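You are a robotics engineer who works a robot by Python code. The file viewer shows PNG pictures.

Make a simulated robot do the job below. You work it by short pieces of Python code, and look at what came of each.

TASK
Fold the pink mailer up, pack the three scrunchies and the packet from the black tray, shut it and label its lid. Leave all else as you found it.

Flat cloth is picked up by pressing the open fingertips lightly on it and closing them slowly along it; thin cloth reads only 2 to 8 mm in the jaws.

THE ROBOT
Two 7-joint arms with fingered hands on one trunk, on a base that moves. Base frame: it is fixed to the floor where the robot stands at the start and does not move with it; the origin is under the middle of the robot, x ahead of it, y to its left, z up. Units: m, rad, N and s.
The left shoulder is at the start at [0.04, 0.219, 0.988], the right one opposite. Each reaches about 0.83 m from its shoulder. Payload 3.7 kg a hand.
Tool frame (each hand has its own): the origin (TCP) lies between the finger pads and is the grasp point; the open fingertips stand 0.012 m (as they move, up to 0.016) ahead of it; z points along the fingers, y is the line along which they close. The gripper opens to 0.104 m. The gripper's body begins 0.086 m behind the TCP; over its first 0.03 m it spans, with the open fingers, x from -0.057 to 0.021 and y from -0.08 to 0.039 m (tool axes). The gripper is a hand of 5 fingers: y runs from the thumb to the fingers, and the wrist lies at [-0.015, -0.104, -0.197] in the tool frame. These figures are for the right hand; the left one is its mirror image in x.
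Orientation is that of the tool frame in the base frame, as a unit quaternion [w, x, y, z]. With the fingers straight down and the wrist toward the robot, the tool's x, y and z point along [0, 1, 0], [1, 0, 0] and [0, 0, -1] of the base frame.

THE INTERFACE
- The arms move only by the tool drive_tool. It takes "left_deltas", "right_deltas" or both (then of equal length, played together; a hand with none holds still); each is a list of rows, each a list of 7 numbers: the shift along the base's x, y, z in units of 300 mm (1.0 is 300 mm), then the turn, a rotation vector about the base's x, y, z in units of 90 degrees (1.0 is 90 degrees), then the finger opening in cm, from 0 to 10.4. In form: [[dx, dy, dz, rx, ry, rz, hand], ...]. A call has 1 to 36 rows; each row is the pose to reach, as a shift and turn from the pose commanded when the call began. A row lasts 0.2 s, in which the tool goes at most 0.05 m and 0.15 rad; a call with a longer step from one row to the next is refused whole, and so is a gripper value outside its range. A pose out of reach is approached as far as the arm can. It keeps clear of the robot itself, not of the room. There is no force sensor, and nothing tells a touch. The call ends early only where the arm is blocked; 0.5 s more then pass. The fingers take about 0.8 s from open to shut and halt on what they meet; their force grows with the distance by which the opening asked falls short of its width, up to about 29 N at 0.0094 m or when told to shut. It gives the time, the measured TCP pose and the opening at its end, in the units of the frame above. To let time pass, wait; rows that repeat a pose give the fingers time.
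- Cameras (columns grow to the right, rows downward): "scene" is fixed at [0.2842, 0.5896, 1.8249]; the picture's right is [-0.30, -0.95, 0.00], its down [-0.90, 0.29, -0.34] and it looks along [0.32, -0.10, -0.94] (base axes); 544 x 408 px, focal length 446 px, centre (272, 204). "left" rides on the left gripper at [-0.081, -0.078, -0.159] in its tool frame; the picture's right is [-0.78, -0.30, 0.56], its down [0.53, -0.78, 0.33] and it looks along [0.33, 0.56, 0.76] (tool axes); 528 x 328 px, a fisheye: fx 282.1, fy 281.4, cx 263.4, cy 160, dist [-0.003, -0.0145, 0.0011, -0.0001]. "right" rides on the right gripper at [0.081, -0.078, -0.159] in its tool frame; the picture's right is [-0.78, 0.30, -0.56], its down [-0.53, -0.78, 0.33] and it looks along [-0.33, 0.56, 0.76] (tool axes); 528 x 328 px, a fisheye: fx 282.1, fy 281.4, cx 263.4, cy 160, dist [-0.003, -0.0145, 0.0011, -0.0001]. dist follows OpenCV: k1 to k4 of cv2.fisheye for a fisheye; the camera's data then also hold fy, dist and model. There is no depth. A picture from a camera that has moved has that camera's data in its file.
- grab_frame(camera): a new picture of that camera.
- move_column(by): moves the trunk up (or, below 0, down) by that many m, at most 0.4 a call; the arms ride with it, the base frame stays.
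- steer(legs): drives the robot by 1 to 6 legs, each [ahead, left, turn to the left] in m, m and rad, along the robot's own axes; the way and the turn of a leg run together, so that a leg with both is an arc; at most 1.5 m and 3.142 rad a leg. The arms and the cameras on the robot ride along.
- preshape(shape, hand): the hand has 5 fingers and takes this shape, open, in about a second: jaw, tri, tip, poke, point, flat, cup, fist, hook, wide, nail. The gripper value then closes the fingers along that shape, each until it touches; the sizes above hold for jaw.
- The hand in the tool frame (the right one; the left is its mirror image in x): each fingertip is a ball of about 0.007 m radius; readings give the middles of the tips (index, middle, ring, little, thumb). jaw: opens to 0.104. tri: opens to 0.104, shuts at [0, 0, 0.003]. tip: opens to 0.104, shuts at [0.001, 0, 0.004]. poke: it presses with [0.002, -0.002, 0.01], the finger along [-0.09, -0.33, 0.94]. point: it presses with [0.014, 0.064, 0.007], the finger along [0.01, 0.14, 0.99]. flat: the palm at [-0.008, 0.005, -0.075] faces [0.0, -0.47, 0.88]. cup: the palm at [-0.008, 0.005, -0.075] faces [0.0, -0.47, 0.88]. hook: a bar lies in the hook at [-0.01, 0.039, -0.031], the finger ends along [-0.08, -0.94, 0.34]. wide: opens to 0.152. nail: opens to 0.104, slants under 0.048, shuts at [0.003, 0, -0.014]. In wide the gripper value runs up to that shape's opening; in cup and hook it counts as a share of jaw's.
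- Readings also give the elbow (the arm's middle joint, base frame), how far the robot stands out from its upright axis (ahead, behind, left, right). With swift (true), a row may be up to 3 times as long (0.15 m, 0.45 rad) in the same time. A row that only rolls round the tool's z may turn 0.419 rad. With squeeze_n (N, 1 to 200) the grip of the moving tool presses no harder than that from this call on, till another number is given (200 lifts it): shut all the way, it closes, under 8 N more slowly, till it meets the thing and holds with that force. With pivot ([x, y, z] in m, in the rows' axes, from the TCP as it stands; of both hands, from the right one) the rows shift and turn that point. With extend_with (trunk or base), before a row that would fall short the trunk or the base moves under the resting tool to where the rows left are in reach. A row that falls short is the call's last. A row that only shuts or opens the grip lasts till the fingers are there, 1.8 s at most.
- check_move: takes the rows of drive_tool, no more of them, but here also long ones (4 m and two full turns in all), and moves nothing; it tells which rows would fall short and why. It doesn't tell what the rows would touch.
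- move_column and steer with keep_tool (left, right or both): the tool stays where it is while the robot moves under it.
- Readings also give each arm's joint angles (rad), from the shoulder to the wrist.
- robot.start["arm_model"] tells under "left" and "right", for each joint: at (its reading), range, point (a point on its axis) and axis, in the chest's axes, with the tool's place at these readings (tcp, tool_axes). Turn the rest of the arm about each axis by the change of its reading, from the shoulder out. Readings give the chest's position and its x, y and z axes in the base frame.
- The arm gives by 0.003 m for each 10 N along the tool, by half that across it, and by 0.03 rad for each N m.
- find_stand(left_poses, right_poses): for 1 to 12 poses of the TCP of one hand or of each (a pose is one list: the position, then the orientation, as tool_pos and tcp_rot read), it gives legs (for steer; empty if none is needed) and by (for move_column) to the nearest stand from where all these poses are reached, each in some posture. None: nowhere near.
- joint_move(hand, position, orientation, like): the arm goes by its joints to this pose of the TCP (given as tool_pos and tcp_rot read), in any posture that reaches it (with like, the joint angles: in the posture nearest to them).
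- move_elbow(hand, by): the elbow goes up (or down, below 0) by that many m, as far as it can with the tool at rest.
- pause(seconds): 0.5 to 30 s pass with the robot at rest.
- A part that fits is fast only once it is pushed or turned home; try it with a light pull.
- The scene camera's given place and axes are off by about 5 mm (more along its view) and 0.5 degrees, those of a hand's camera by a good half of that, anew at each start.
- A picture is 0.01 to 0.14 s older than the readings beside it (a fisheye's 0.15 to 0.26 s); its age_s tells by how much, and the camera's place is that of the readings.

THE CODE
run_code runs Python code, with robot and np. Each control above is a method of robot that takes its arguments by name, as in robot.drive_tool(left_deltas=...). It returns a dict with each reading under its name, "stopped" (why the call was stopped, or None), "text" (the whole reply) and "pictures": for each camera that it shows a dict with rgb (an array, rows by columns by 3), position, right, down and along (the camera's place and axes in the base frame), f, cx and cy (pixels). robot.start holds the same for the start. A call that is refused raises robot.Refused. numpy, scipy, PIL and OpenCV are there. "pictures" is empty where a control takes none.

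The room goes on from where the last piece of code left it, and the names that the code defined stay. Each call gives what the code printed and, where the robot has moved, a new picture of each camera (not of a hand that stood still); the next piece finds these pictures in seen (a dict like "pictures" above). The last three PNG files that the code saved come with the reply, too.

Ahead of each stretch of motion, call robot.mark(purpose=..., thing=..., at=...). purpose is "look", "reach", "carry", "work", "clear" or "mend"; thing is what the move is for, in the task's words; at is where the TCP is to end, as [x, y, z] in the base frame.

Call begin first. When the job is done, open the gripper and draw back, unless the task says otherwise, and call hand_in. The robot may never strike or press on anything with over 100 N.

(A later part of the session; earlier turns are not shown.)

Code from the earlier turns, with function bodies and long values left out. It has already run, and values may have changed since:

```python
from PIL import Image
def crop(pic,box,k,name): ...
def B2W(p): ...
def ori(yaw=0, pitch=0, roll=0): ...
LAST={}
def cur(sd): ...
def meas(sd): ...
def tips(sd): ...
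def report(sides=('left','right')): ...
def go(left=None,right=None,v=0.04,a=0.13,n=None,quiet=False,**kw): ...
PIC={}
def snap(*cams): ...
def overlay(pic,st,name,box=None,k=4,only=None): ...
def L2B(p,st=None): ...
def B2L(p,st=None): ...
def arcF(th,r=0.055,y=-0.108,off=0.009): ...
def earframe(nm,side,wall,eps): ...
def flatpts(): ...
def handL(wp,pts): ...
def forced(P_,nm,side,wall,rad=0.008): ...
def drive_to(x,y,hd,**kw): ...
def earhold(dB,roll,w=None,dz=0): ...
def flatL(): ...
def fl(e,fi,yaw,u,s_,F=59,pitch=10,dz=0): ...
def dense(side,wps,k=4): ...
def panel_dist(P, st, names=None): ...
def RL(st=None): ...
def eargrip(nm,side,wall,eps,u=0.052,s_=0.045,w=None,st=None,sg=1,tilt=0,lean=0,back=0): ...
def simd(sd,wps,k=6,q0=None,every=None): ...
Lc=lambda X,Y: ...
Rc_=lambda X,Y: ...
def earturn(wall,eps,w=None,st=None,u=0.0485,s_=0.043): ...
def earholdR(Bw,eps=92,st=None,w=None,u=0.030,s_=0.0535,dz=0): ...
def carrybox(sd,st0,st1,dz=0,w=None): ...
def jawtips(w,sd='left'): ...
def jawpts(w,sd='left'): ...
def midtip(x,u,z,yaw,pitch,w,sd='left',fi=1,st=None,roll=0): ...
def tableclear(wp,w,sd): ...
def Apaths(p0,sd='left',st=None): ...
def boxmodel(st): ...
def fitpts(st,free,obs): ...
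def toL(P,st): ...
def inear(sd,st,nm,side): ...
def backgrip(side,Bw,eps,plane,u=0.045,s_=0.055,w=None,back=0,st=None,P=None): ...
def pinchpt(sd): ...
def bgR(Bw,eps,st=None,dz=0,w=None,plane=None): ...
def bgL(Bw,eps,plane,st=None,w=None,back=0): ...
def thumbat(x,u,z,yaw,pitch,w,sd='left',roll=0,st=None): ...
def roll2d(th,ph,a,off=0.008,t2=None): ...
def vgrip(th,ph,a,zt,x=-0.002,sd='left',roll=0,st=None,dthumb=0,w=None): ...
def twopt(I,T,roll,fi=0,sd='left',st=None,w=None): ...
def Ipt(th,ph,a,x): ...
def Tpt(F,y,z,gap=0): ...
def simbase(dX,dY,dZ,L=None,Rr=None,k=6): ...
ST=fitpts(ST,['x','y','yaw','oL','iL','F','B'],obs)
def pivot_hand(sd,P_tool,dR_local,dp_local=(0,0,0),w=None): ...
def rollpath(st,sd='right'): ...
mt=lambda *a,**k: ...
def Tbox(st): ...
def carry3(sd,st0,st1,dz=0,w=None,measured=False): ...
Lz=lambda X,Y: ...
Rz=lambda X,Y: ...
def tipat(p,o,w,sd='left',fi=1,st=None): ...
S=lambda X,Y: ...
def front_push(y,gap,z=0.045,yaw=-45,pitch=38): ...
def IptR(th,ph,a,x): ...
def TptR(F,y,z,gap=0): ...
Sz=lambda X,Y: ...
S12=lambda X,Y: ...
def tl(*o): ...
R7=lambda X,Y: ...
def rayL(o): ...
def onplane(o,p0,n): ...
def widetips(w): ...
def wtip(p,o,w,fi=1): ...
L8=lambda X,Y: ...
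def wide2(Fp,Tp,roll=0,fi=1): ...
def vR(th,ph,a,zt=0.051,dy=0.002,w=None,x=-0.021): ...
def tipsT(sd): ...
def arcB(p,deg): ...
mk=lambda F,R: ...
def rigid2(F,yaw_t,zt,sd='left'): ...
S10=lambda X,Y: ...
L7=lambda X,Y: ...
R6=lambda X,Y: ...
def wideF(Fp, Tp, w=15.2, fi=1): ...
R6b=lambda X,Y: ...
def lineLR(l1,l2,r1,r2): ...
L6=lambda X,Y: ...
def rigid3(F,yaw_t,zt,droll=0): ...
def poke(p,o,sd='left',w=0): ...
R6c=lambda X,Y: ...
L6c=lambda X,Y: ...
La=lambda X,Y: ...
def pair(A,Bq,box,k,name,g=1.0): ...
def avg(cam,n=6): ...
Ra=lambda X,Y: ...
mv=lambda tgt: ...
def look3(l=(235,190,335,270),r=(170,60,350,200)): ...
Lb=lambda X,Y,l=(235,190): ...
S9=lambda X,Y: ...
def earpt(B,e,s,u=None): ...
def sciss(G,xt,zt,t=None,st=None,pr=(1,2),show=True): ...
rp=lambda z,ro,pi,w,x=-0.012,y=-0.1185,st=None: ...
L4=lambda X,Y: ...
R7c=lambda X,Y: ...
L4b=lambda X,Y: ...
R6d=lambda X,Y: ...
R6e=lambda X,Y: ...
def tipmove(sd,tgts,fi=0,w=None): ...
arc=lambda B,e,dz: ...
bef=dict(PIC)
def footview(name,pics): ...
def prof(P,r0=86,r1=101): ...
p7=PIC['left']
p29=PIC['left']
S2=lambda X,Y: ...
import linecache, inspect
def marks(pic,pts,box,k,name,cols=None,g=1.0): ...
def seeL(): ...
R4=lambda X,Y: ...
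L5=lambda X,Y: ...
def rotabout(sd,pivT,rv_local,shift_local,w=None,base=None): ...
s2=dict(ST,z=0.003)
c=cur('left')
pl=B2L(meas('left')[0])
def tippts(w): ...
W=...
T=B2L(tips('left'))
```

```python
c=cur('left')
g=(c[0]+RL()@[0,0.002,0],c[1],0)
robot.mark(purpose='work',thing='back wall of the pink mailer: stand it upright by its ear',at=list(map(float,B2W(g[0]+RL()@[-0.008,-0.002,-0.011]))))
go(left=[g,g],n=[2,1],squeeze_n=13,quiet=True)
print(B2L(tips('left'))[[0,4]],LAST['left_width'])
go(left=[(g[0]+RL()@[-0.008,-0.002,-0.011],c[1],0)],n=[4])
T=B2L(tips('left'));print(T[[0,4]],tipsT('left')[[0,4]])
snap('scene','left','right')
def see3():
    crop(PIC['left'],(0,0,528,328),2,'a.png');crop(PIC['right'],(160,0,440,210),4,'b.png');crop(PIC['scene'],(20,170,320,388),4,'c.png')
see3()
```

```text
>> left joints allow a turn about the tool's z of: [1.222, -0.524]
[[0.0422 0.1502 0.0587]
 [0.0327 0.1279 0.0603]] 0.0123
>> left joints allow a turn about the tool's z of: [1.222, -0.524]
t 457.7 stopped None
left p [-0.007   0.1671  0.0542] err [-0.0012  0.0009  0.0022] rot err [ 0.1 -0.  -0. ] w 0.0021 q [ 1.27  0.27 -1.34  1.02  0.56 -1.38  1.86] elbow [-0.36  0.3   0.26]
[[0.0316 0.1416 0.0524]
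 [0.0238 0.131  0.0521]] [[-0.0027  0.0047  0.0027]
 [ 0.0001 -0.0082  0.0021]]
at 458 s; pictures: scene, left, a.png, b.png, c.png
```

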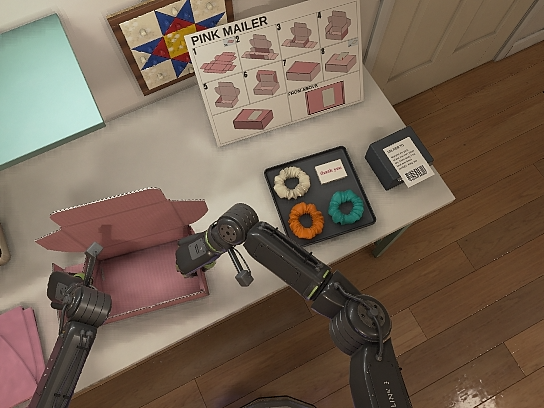

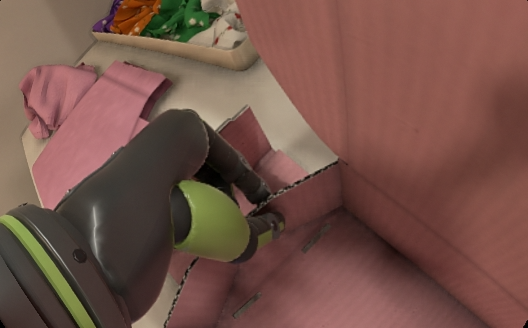

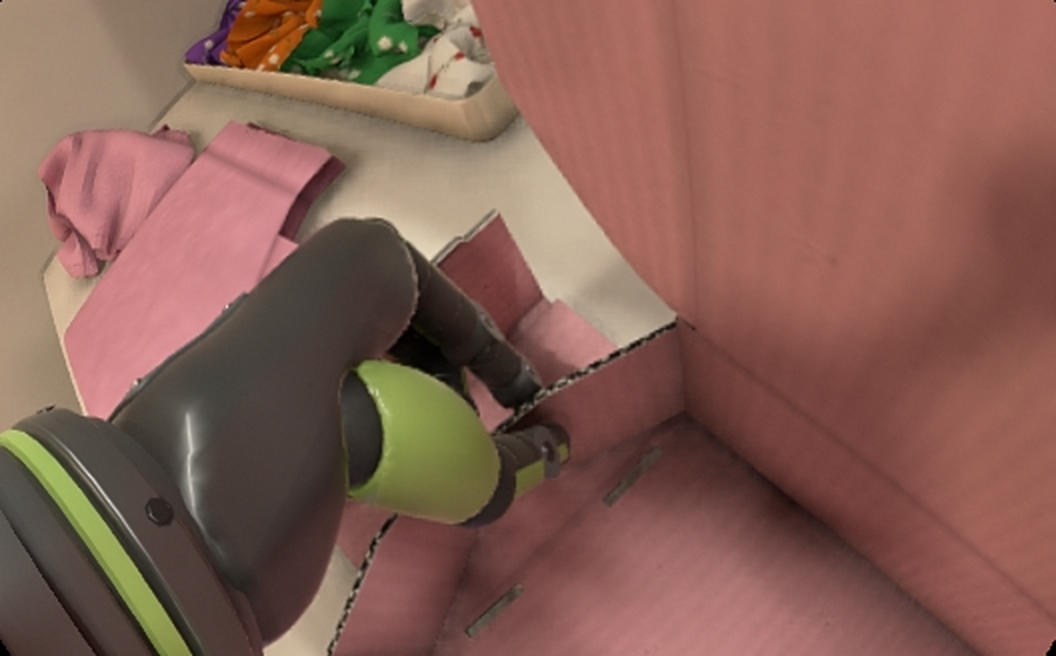

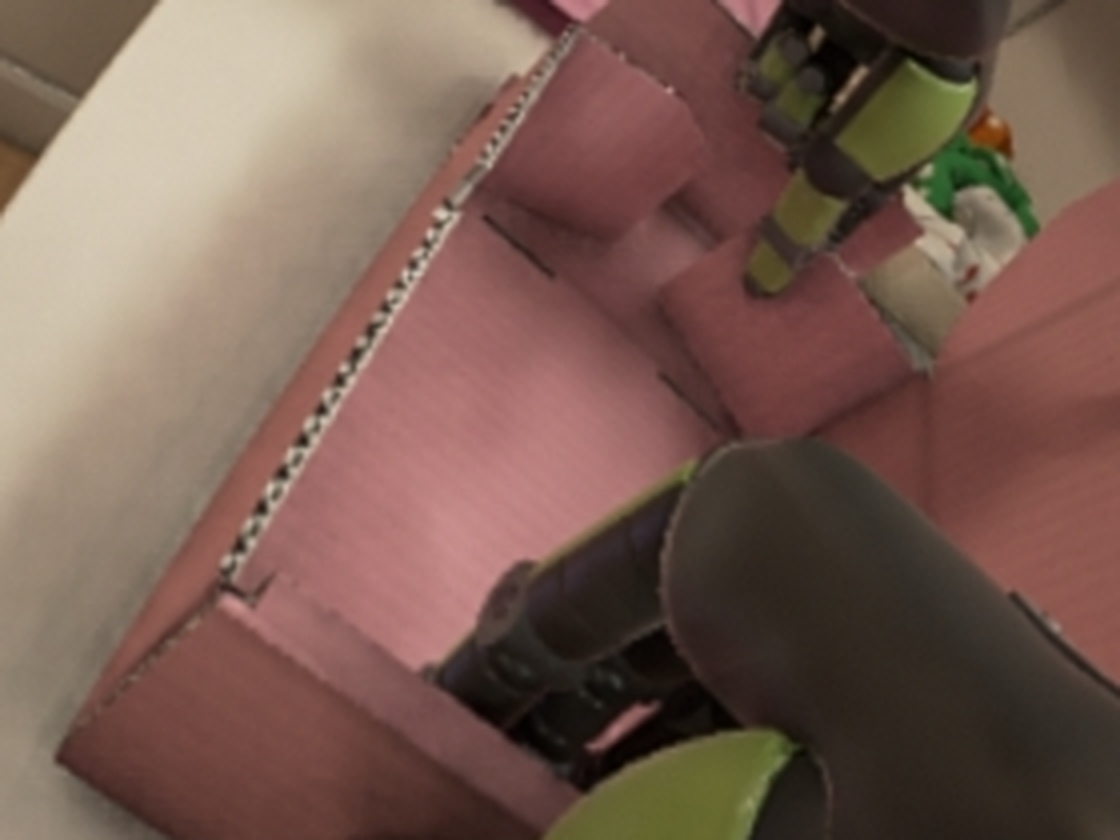

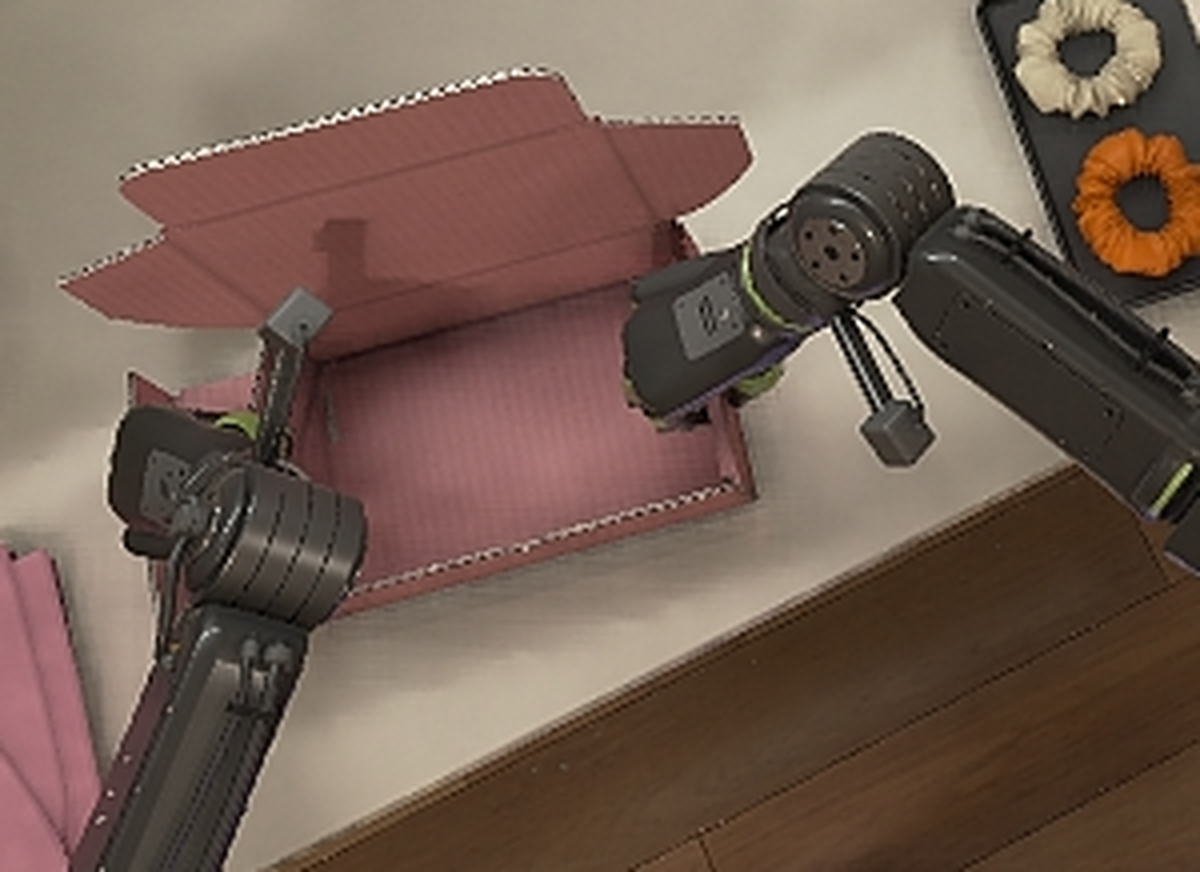

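```python
c=cur('left')
go(left=[(c[0]+RL()@[-0.0035,0,-0.006],c[1],0)],n=[3])
T=B2L(tips('left'));print(T[[0,4]],tipsT('left')[[0,4]])
snap('scene','left','right');see3()
```

```text
>> left joints allow a turn about the tool's z of: [1.222, -0.524]
t 458.7 stopped None
left p [-0.0099  0.1677  0.0515] err [-0.0007  0.0008  0.0055] rot err [ 0.1 -0.2  0.2] w 0.0018 q [ 1.26  0.28 -1.35  1.03  0.55 -1.38  1.87] elbow [-0.36  0.3   0.25]
[[0.0291 0.1411 0.0486]
 [0.0221 0.1304 0.0501]] [[-0.003   0.0045  0.004 ]
 [-0.0014 -0.0082  0.0019]]
at 459 s; pictures: scene, left, a.png, b.png, c.png
```

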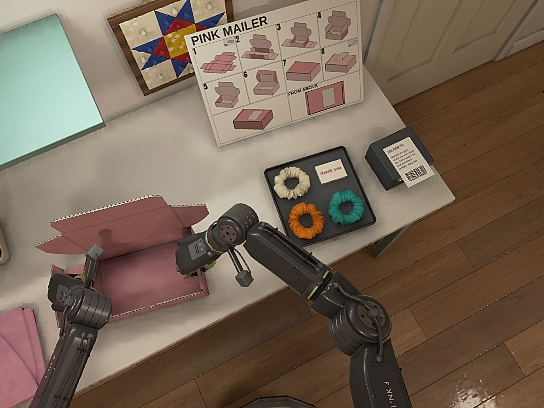

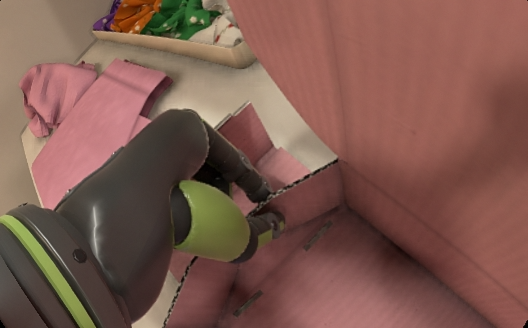

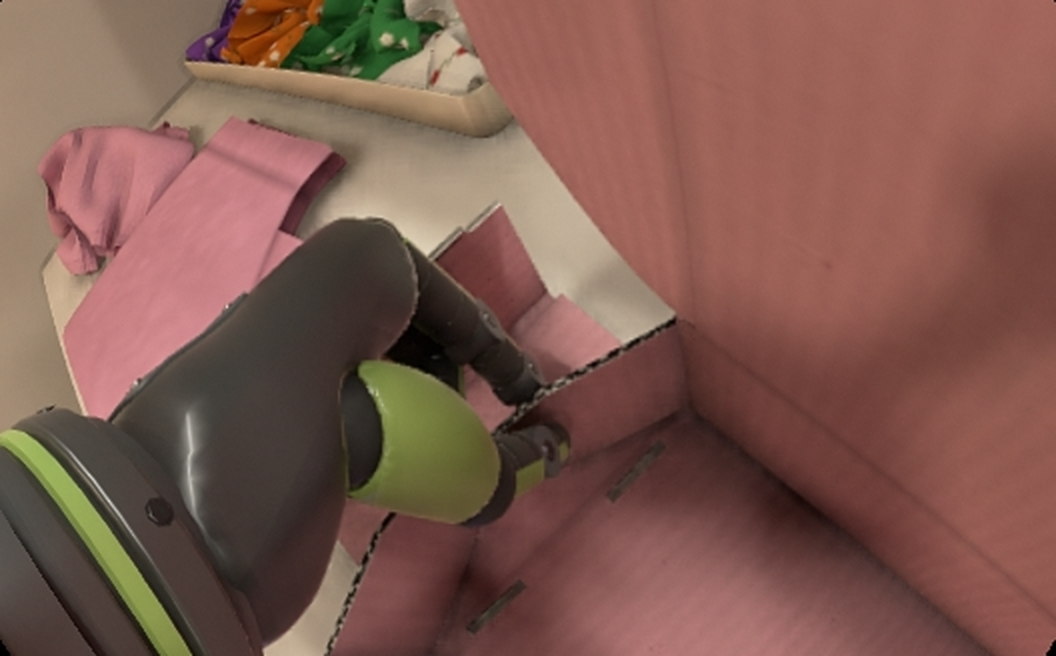

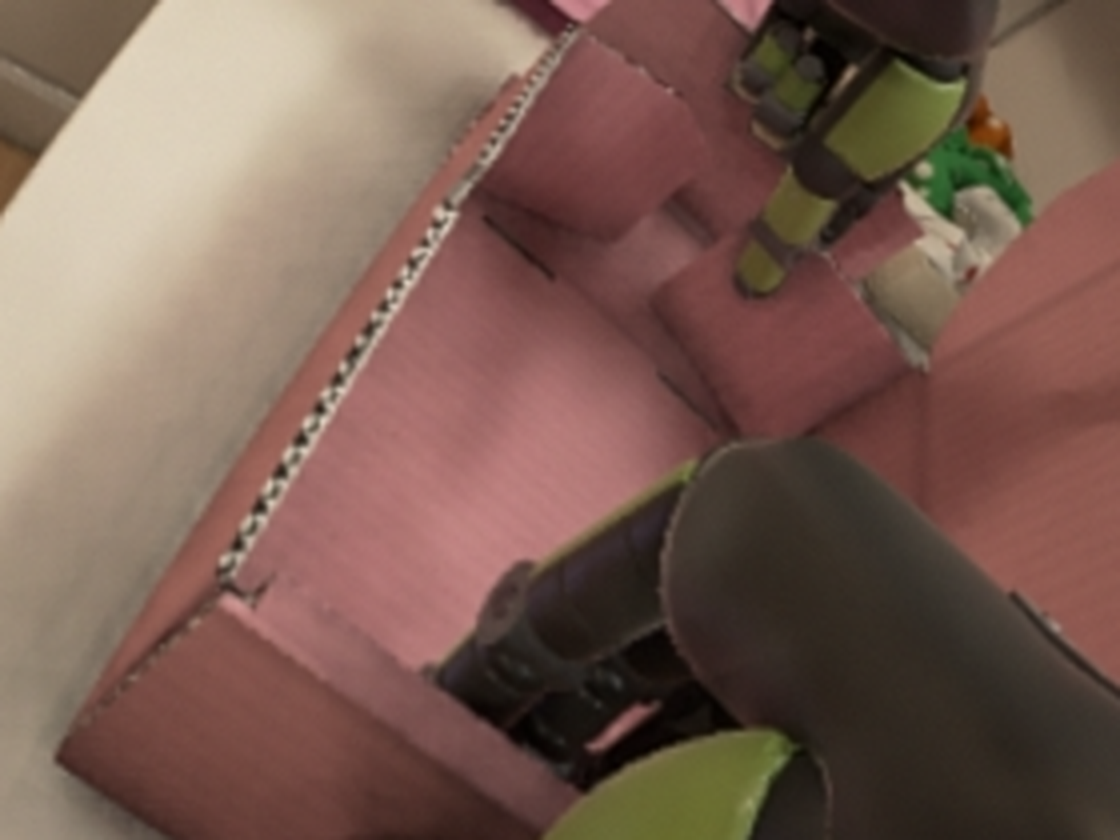

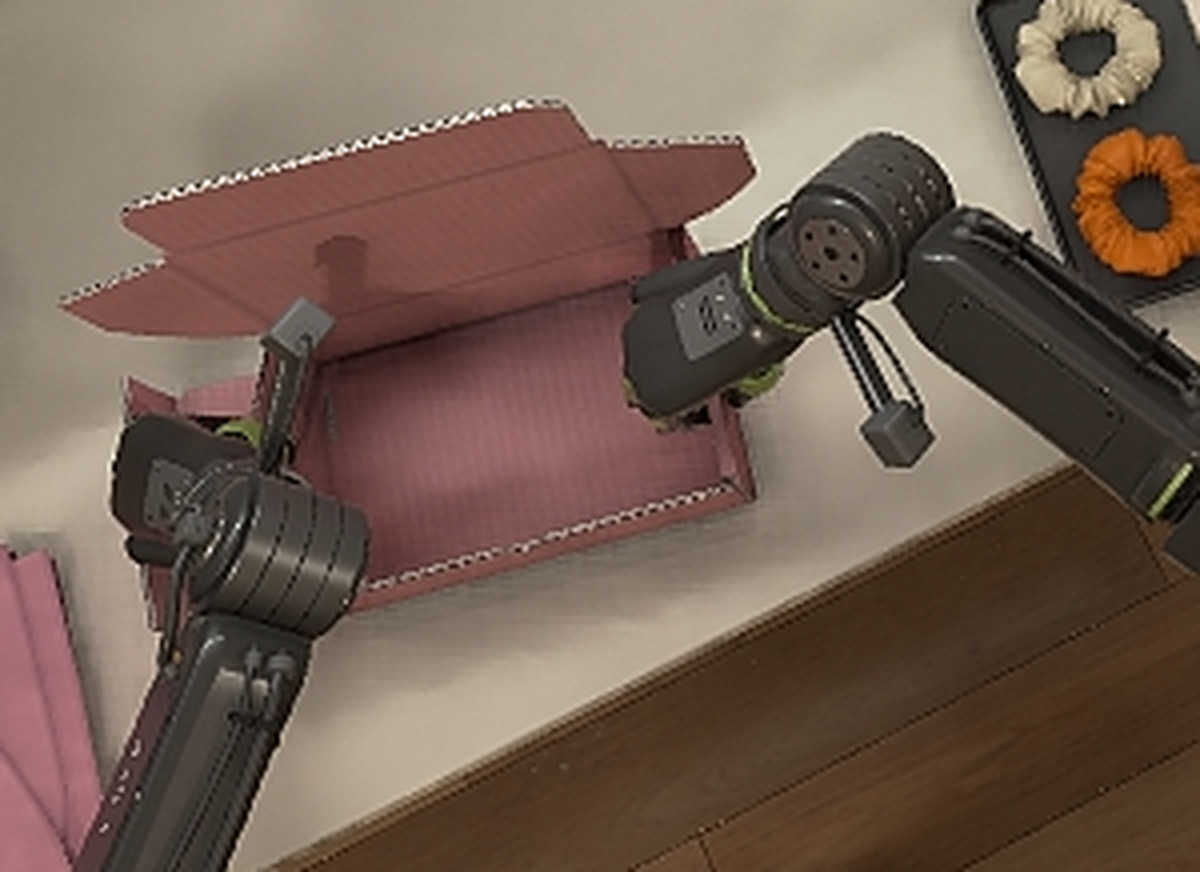

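```python
obs=[S(166,260)+('lid',2),S(603,143)+('lid',3),S(676,231)+('B',3),S(757,498)+('base',0),S(318,364)+('base',2),
R4(226,580)+('F',3),R4(580,26)+('F',2),R4(922,370)+('B',2),R4(708,152)+('eFL',3),R4(650,297)+('eBL',1),R4(612,240)+('eFL',1),R4(57,760)+('base',0),
Lc(678,320)+('B',2),Lc(692,412)+('base',2)]
s3=fitpts(dict(ST,z=0.003),['x','y','yaw','B','F','eBL','eFL','lid'],obs)
overlay(PIC['scene'],s3,'a.png',(20,170,320,388),4)
crop(PIC['right'],(170,60,350,200),6,'b.png')
print(B2L(tips('right')).round(4).tolist(),LAST['right_width']);report(('right',))
```

```text
{'x': -0.061, 'y': 0.0355, 'yaw': -11.1472, 'B': 90.8518, 'F': 88.4192, 'eBL': 65.939, 'eFL': 60.5983, 'lid': -1.1321} res [ 1.4 -0.6  0.9  0.3  0.7 -0.8  0.7  0.8  0.1 -0.2 -1.3  0.9 -0.6  0.4 -1.8 -1.3 -0.2  0.5  0.7  2.3 -2.7  0.   0.6 -0.8  0.2 -0.8 -1.8 -6.4]
[[-0.0303, -0.1092, 0.0444], [-0.0131, -0.1068, 0.0448], [0.0036, -0.1075, 0.048], [0.019, -0.1079, 0.0616], [-0.0223, -0.1283, 0.0458]] 0.0074
t 458.7 stopped None
right p [-0.1069 -0.0751  0.0484] err [-0.0017  0.0013  0.0014] rot err [-0.   0.1 -0.1] w 0.0074 q [ 1.18  0.38 -1.07  0.95  1.66 -1.25 -1.05] elbow [-0.38 -0.3   0.24]
at 459 s; pictures: a.png, b.png
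```

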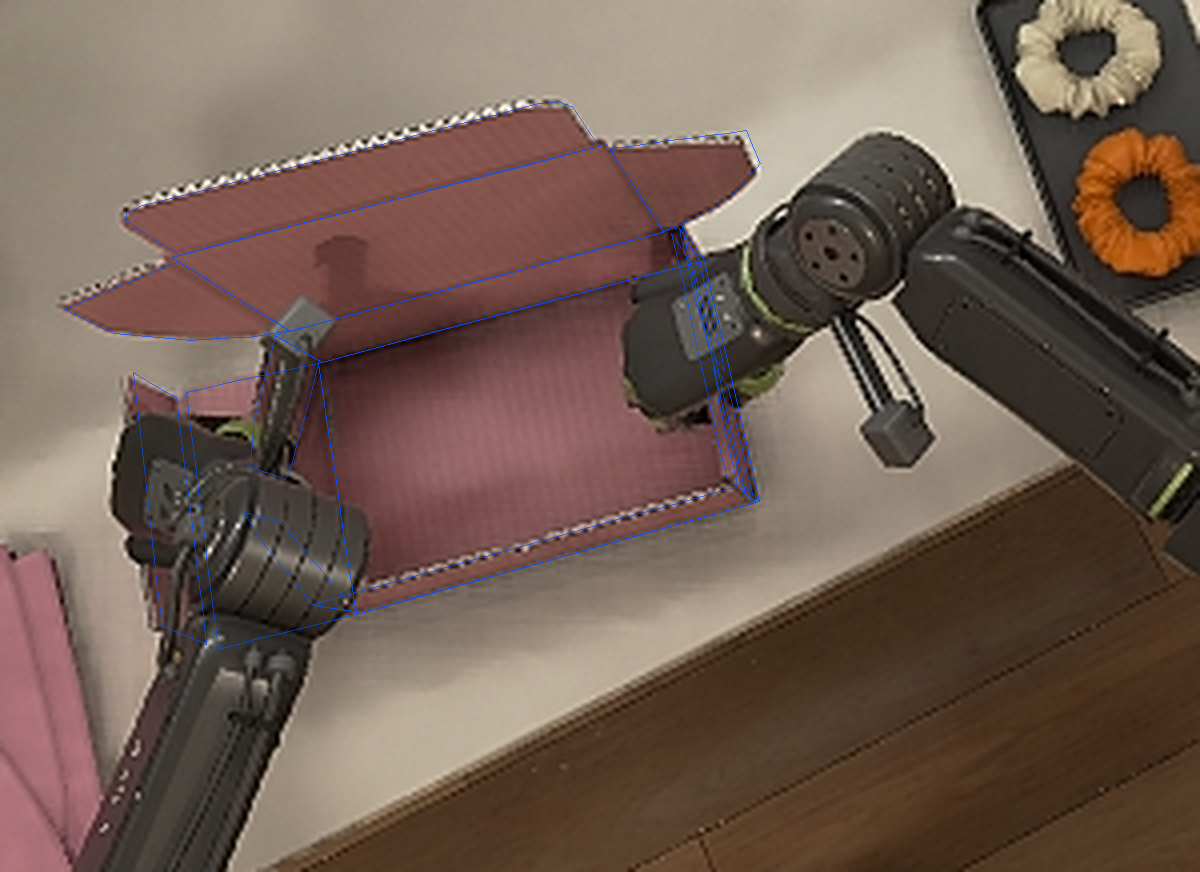

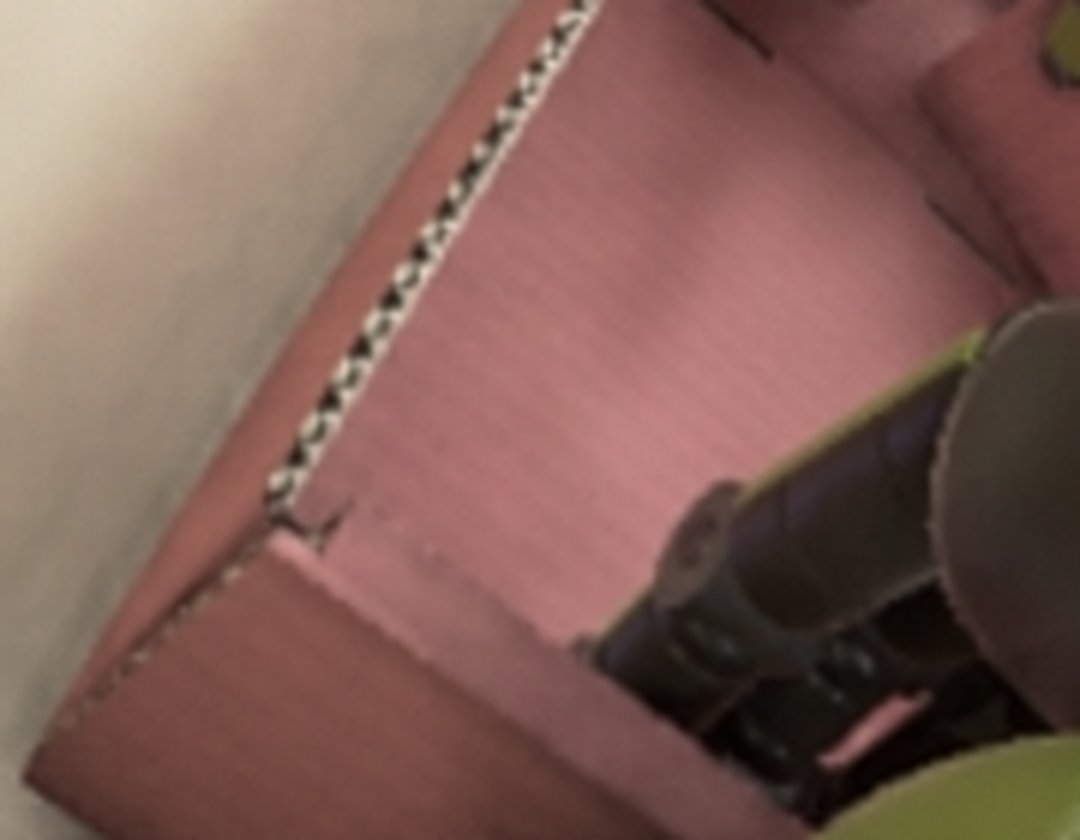

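```python
ST.update({k:v for k,v in s3.items() if k!='z'});s2=dict(ST,z=0.003)
c=cur('left')
u=(c[0]+RL()@[0,0,0.004],c[1],0)
robot.mark(purpose='clear',thing='back left ear of the pink mailer',at=list(map(float,B2W(u[0]))))
go(left=[u,(u[0]+[0,0,0.002],c[1],2.6),(u[0]+[0,0,0.002],c[1],2.6)],n=[1,1,1])
T=B2L(tips('left'));print(T[[0,4]],tipsT('left')[[0,4]])
snap('scene','left','right');see3()
```

```text
>> left joints allow a turn about the tool's z of: [1.222, -0.524]
t 460.3 stopped None
left p [-0.0099  0.1689  0.0529] err [-0.0007  0.002   0.0009] rot err [0.  0.1 0. ] w 0.0285 q [ 1.26  0.28 -1.34  1.04  0.56 -1.38  1.86] elbow [-0.36  0.31  0.26]
[[0.0334 0.1605 0.0492]
 [0.0166 0.1215 0.0516]] [[ 0.0009  0.0217  0.0036]
 [-0.0004 -0.0207  0.0015]]
at 460 s; pictures: scene, left, a.png, b.png, c.png
```

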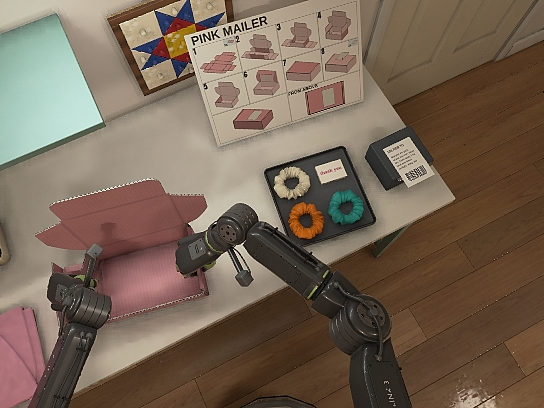

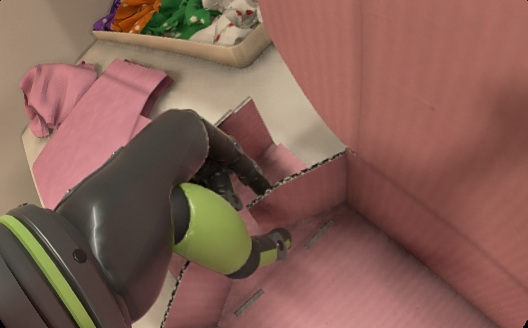

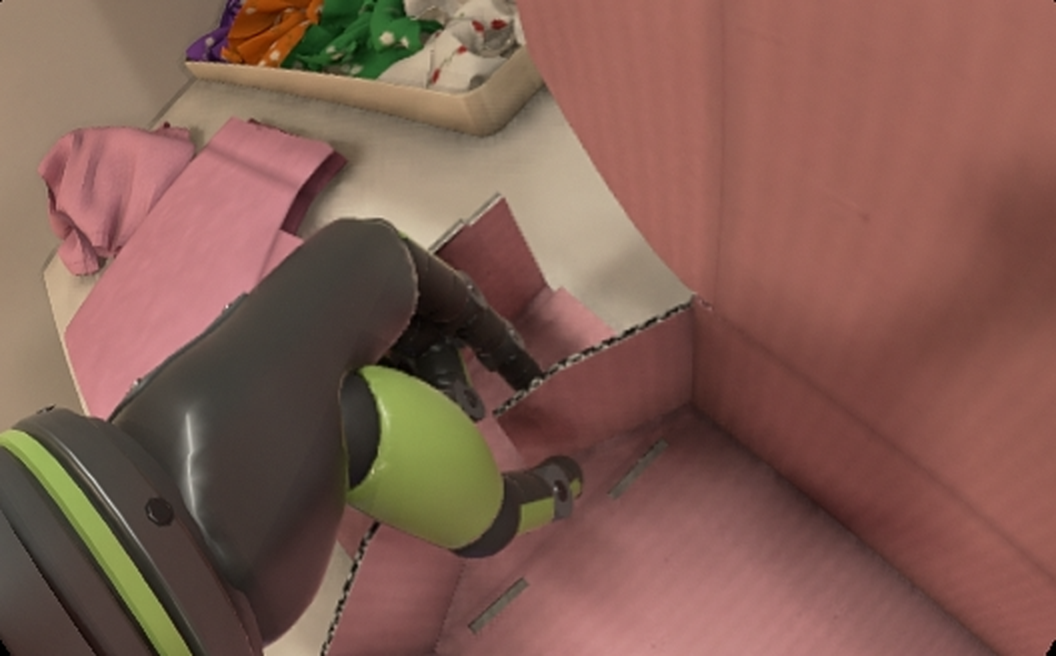

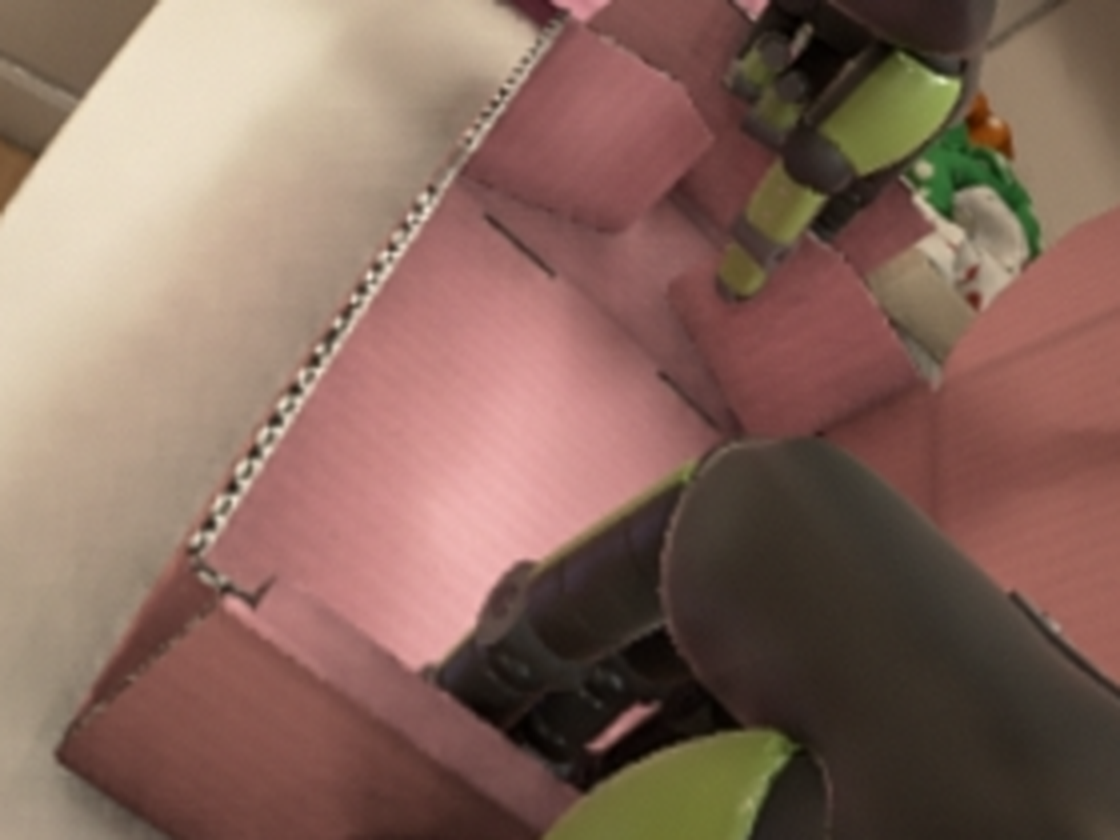

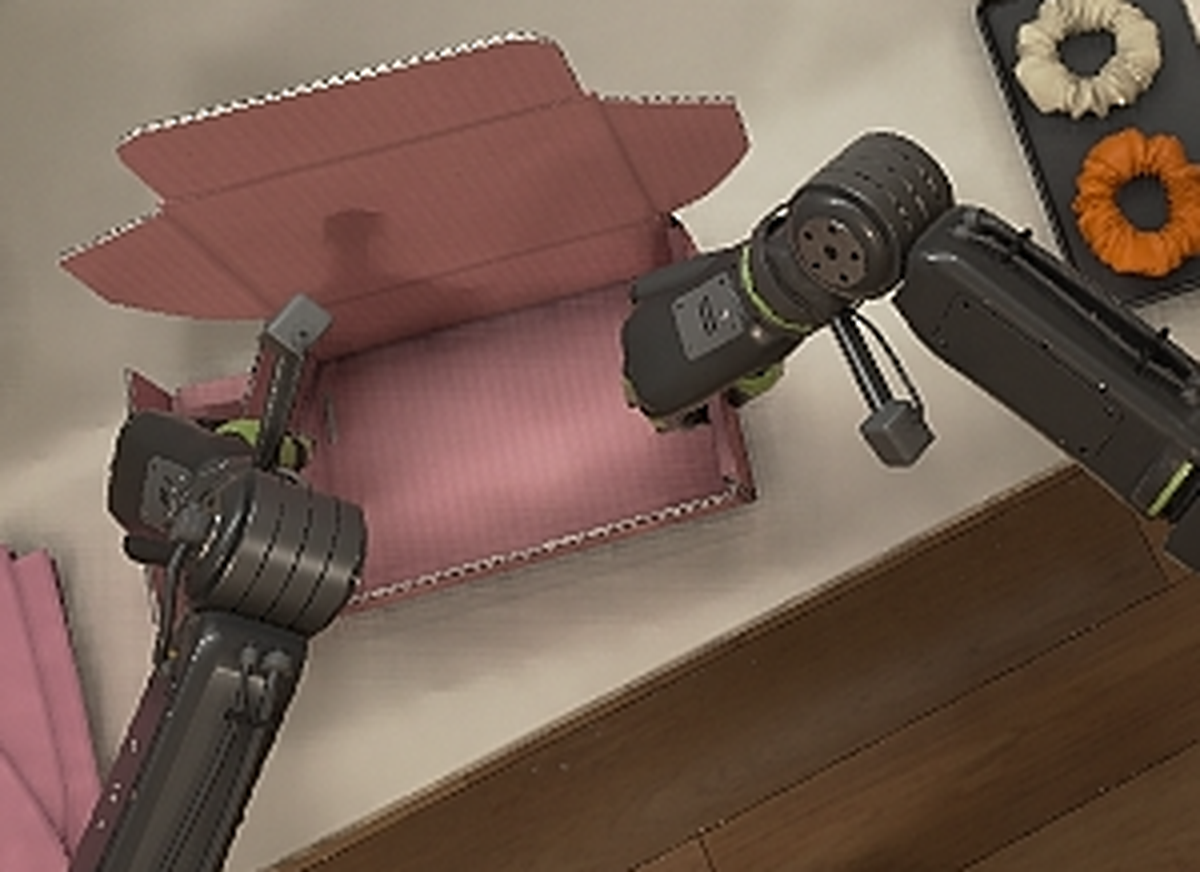

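```python
for nm,P in (('p7',p7),('p29',p29)):
    print(nm);prof(P)
ims=[]
for P in (p7,p29):
    im=P['rgb'].astype(float)[60:120,250:410];im=np.clip((im-15)*1.7,0,255)
    ims.append(np.array(Image.fromarray(im.astype('uint8')).resize((160*7,60*7),Image.BICUBIC)))
Image.fromarray(np.vstack(ims)).save('a.png')
crop(bef['right'],(0,0,528,328),2,'b.png')
crop(bef['left'],(0,0,528,328),2,'c.png')
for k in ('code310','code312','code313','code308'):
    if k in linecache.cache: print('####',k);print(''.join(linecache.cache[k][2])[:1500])
```

```text
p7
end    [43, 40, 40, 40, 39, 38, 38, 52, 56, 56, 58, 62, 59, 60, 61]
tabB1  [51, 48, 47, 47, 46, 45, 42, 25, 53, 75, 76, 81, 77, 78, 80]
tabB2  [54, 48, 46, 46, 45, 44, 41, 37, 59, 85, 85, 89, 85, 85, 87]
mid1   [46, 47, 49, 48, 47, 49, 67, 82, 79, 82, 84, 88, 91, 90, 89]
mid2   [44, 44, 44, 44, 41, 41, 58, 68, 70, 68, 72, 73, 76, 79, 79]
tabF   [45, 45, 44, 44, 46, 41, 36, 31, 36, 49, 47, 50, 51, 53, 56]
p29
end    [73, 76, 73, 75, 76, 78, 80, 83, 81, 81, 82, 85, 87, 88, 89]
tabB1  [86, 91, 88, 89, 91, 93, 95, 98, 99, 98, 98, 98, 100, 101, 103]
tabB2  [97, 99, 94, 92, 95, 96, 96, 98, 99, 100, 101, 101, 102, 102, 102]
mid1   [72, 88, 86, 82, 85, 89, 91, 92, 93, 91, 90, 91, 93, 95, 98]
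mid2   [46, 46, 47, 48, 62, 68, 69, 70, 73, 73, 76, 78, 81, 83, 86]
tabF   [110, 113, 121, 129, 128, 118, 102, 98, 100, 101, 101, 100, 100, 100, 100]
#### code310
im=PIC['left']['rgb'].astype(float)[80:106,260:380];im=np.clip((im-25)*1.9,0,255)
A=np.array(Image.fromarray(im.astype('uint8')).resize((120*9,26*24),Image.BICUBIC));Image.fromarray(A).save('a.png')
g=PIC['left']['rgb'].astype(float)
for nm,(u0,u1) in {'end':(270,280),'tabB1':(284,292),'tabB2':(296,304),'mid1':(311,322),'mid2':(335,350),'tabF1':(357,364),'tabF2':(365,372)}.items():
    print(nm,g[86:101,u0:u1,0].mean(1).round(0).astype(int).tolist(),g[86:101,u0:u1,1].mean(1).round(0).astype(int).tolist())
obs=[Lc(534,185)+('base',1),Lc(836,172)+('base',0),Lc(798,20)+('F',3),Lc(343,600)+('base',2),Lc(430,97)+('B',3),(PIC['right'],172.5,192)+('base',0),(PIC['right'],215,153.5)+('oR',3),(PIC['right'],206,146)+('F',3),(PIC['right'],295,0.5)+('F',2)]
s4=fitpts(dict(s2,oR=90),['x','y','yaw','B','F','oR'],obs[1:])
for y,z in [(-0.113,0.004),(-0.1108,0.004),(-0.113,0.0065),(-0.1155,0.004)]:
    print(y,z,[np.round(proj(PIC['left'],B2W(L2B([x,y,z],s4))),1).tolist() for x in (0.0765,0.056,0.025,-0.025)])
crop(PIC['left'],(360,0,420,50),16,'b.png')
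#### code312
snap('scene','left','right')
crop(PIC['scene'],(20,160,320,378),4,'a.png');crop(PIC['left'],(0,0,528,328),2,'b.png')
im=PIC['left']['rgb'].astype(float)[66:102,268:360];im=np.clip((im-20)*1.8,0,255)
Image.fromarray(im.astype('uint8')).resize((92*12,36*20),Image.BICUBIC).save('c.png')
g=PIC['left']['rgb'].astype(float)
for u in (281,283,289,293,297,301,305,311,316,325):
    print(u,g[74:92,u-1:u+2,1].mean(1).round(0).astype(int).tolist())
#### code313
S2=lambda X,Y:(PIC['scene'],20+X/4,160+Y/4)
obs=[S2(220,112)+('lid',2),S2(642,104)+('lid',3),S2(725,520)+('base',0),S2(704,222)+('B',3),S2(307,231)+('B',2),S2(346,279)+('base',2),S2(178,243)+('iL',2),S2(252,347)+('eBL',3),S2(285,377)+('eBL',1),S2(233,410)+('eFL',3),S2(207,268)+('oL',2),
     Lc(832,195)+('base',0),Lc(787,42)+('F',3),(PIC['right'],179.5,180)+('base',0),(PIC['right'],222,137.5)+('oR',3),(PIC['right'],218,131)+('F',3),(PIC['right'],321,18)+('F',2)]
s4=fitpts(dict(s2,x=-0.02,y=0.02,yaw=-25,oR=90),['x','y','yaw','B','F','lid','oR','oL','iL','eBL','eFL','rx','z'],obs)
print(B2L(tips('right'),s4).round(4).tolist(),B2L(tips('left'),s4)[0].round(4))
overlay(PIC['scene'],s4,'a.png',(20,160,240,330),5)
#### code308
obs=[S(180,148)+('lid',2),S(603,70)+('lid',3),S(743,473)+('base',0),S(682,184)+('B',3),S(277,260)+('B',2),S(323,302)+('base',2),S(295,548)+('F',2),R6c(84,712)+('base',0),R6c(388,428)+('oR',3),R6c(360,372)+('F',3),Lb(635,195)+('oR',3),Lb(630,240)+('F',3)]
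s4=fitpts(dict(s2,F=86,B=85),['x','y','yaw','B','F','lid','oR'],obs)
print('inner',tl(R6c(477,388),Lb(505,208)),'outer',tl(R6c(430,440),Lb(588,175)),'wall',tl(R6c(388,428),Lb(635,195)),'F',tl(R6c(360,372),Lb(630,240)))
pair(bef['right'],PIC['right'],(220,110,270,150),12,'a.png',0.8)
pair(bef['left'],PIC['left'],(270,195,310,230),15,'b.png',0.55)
at 460 s; pictures: a.png, b.png, c.png
```

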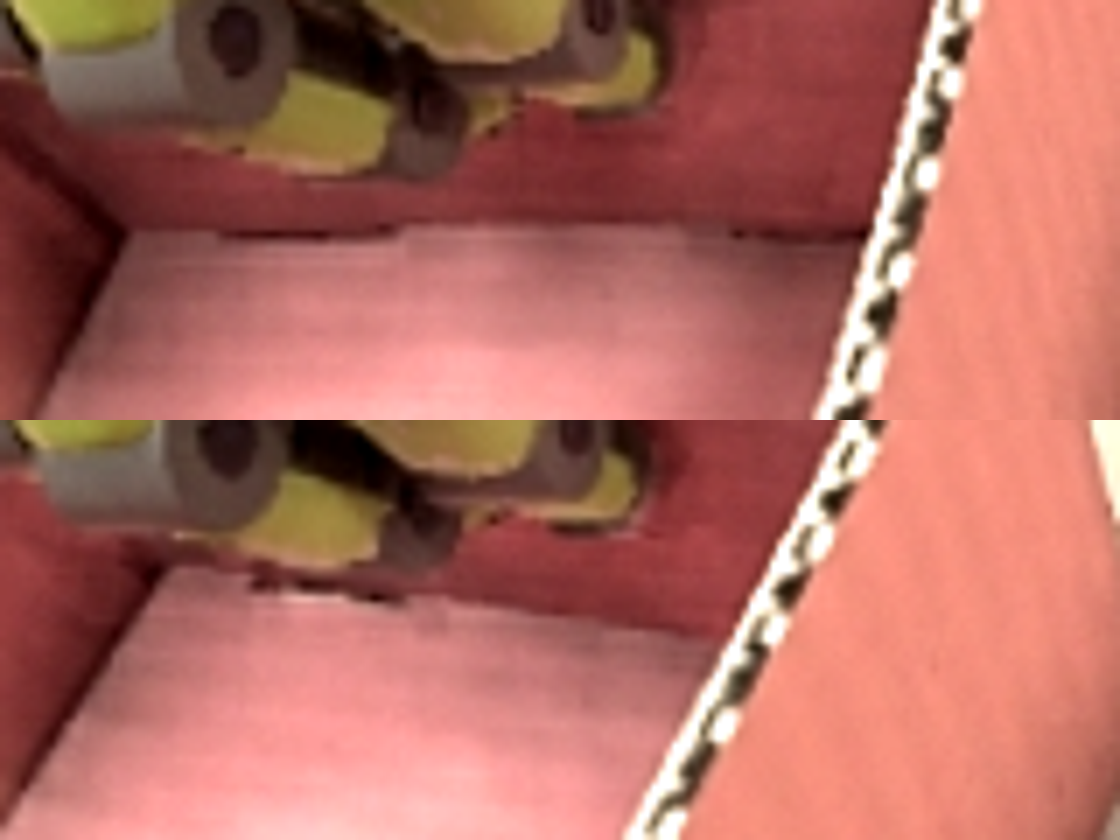

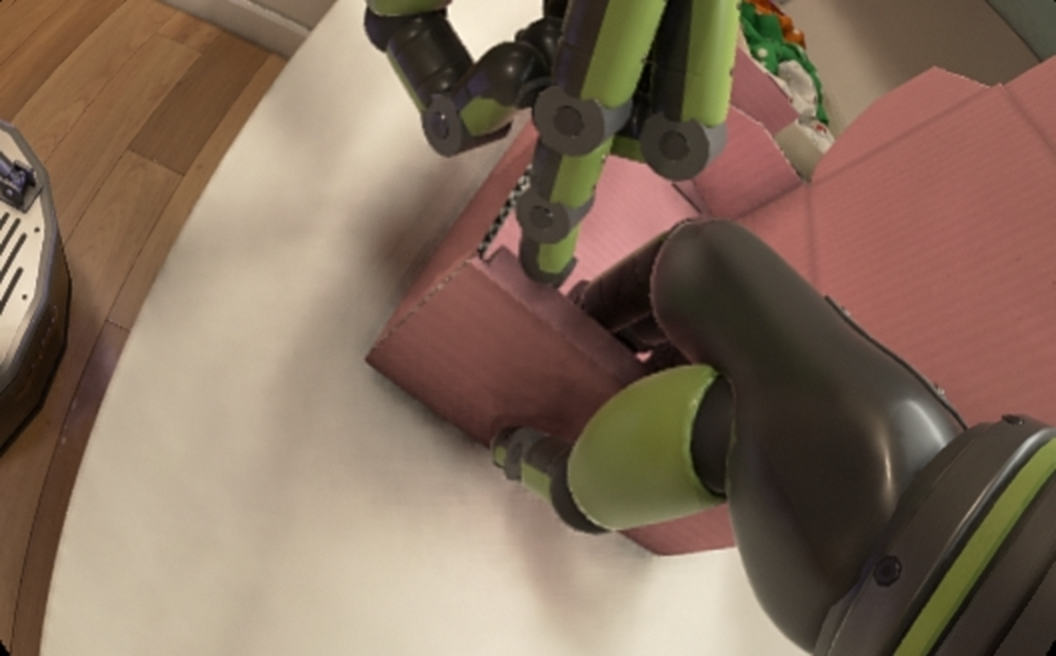

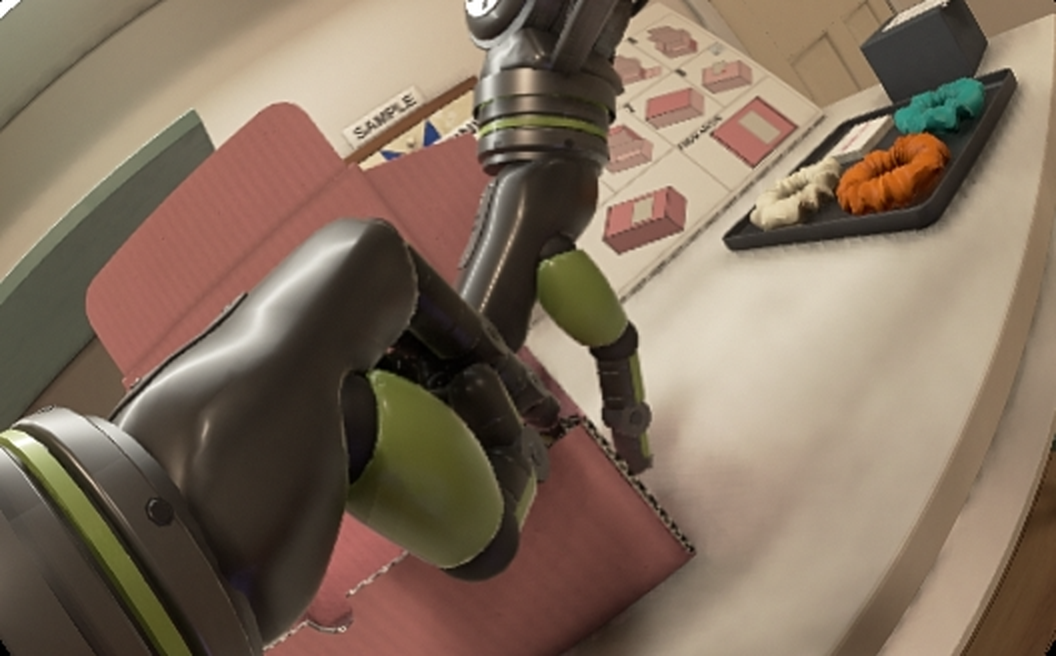

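```python
c=cur('left');cr=cur('right')
g=(c[0]+RL()@[0,0.0,0.001],c[1],0)
robot.mark(purpose='work',thing='back wall of the pink mailer: stand it upright by its ear',at=list(map(float,B2W(g[0]+RL()@[-0.006,-0.001,-0.011]))))
go(left=[g],n=[1],quiet=True)
go(left=[g],n=[2],quiet=True)
print(B2L(tips('left'))[[0,4]],LAST['left_width'])
e=(g[0]+RL()@[-0.006,-0.001,-0.0115],c[1],0)
pr=B2L(cr[0]);print(pr)
rd=(L2B([-0.019,-0.1185,0.016]),RL()@ori(97,4,0),0)
simd('right',[rd])
go(left=[e,e],right=[cr,rd],n=[3,5])
print(B2L(tips('right')).round(4).tolist(),LAST['right_width'])
snap('scene','left','right');see3()
```

```text
>> left joints allow a turn about the tool's z of: [1.222, -0.524]
>> left joints allow a turn about the tool's z of: [1.222, -0.524]
[[0.0296 0.1422 0.0504]
 [0.0236 0.1317 0.0514]] 0.0
[-0.0218 -0.1184  0.047 ]
right [-0.103 -0.077  0.016] [ 1.15  0.32 -1.05  0.8   1.69 -1.26 -1.24] e 0.0 elb [-0.37 -0.29  0.22] wr [-0.1  -0.2   0.21]
>> left joints allow a turn about the tool's z of: [1.222, -0.698]
>> right joints allow a turn about the tool's z of: [3.142, -0.175]
t 464.4 stopped None
left p [-0.0161  0.1663  0.047 ] err [-0.0008 -0.0007  0.0055] rot err [ 0.3 -0.3  0. ] w 0.0 q [ 1.24  0.29 -1.34  1.06  0.54 -1.38  1.88] elbow [-0.36  0.31  0.25]
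right p [-0.1019 -0.0765  0.0215] err [0.0007 0.0006 0.0055] rot err [ 0.2 -0.2 -0.1] w 0.0085 q [ 1.15  0.32 -1.04  0.79  1.69 -1.26 -1.25] elbow [-0.38 -0.28  0.23]
[[-0.0258, -0.1075, 0.0183], [-0.0081, -0.1065, 0.0193], [0.007, -0.1055, 0.0221], [0.0222, -0.1056, 0.0347], [-0.0169, -0.1272, 0.0185]] 0.0085
at 464 s; pictures: scene, right, left, a.png, b.png, c.png
```

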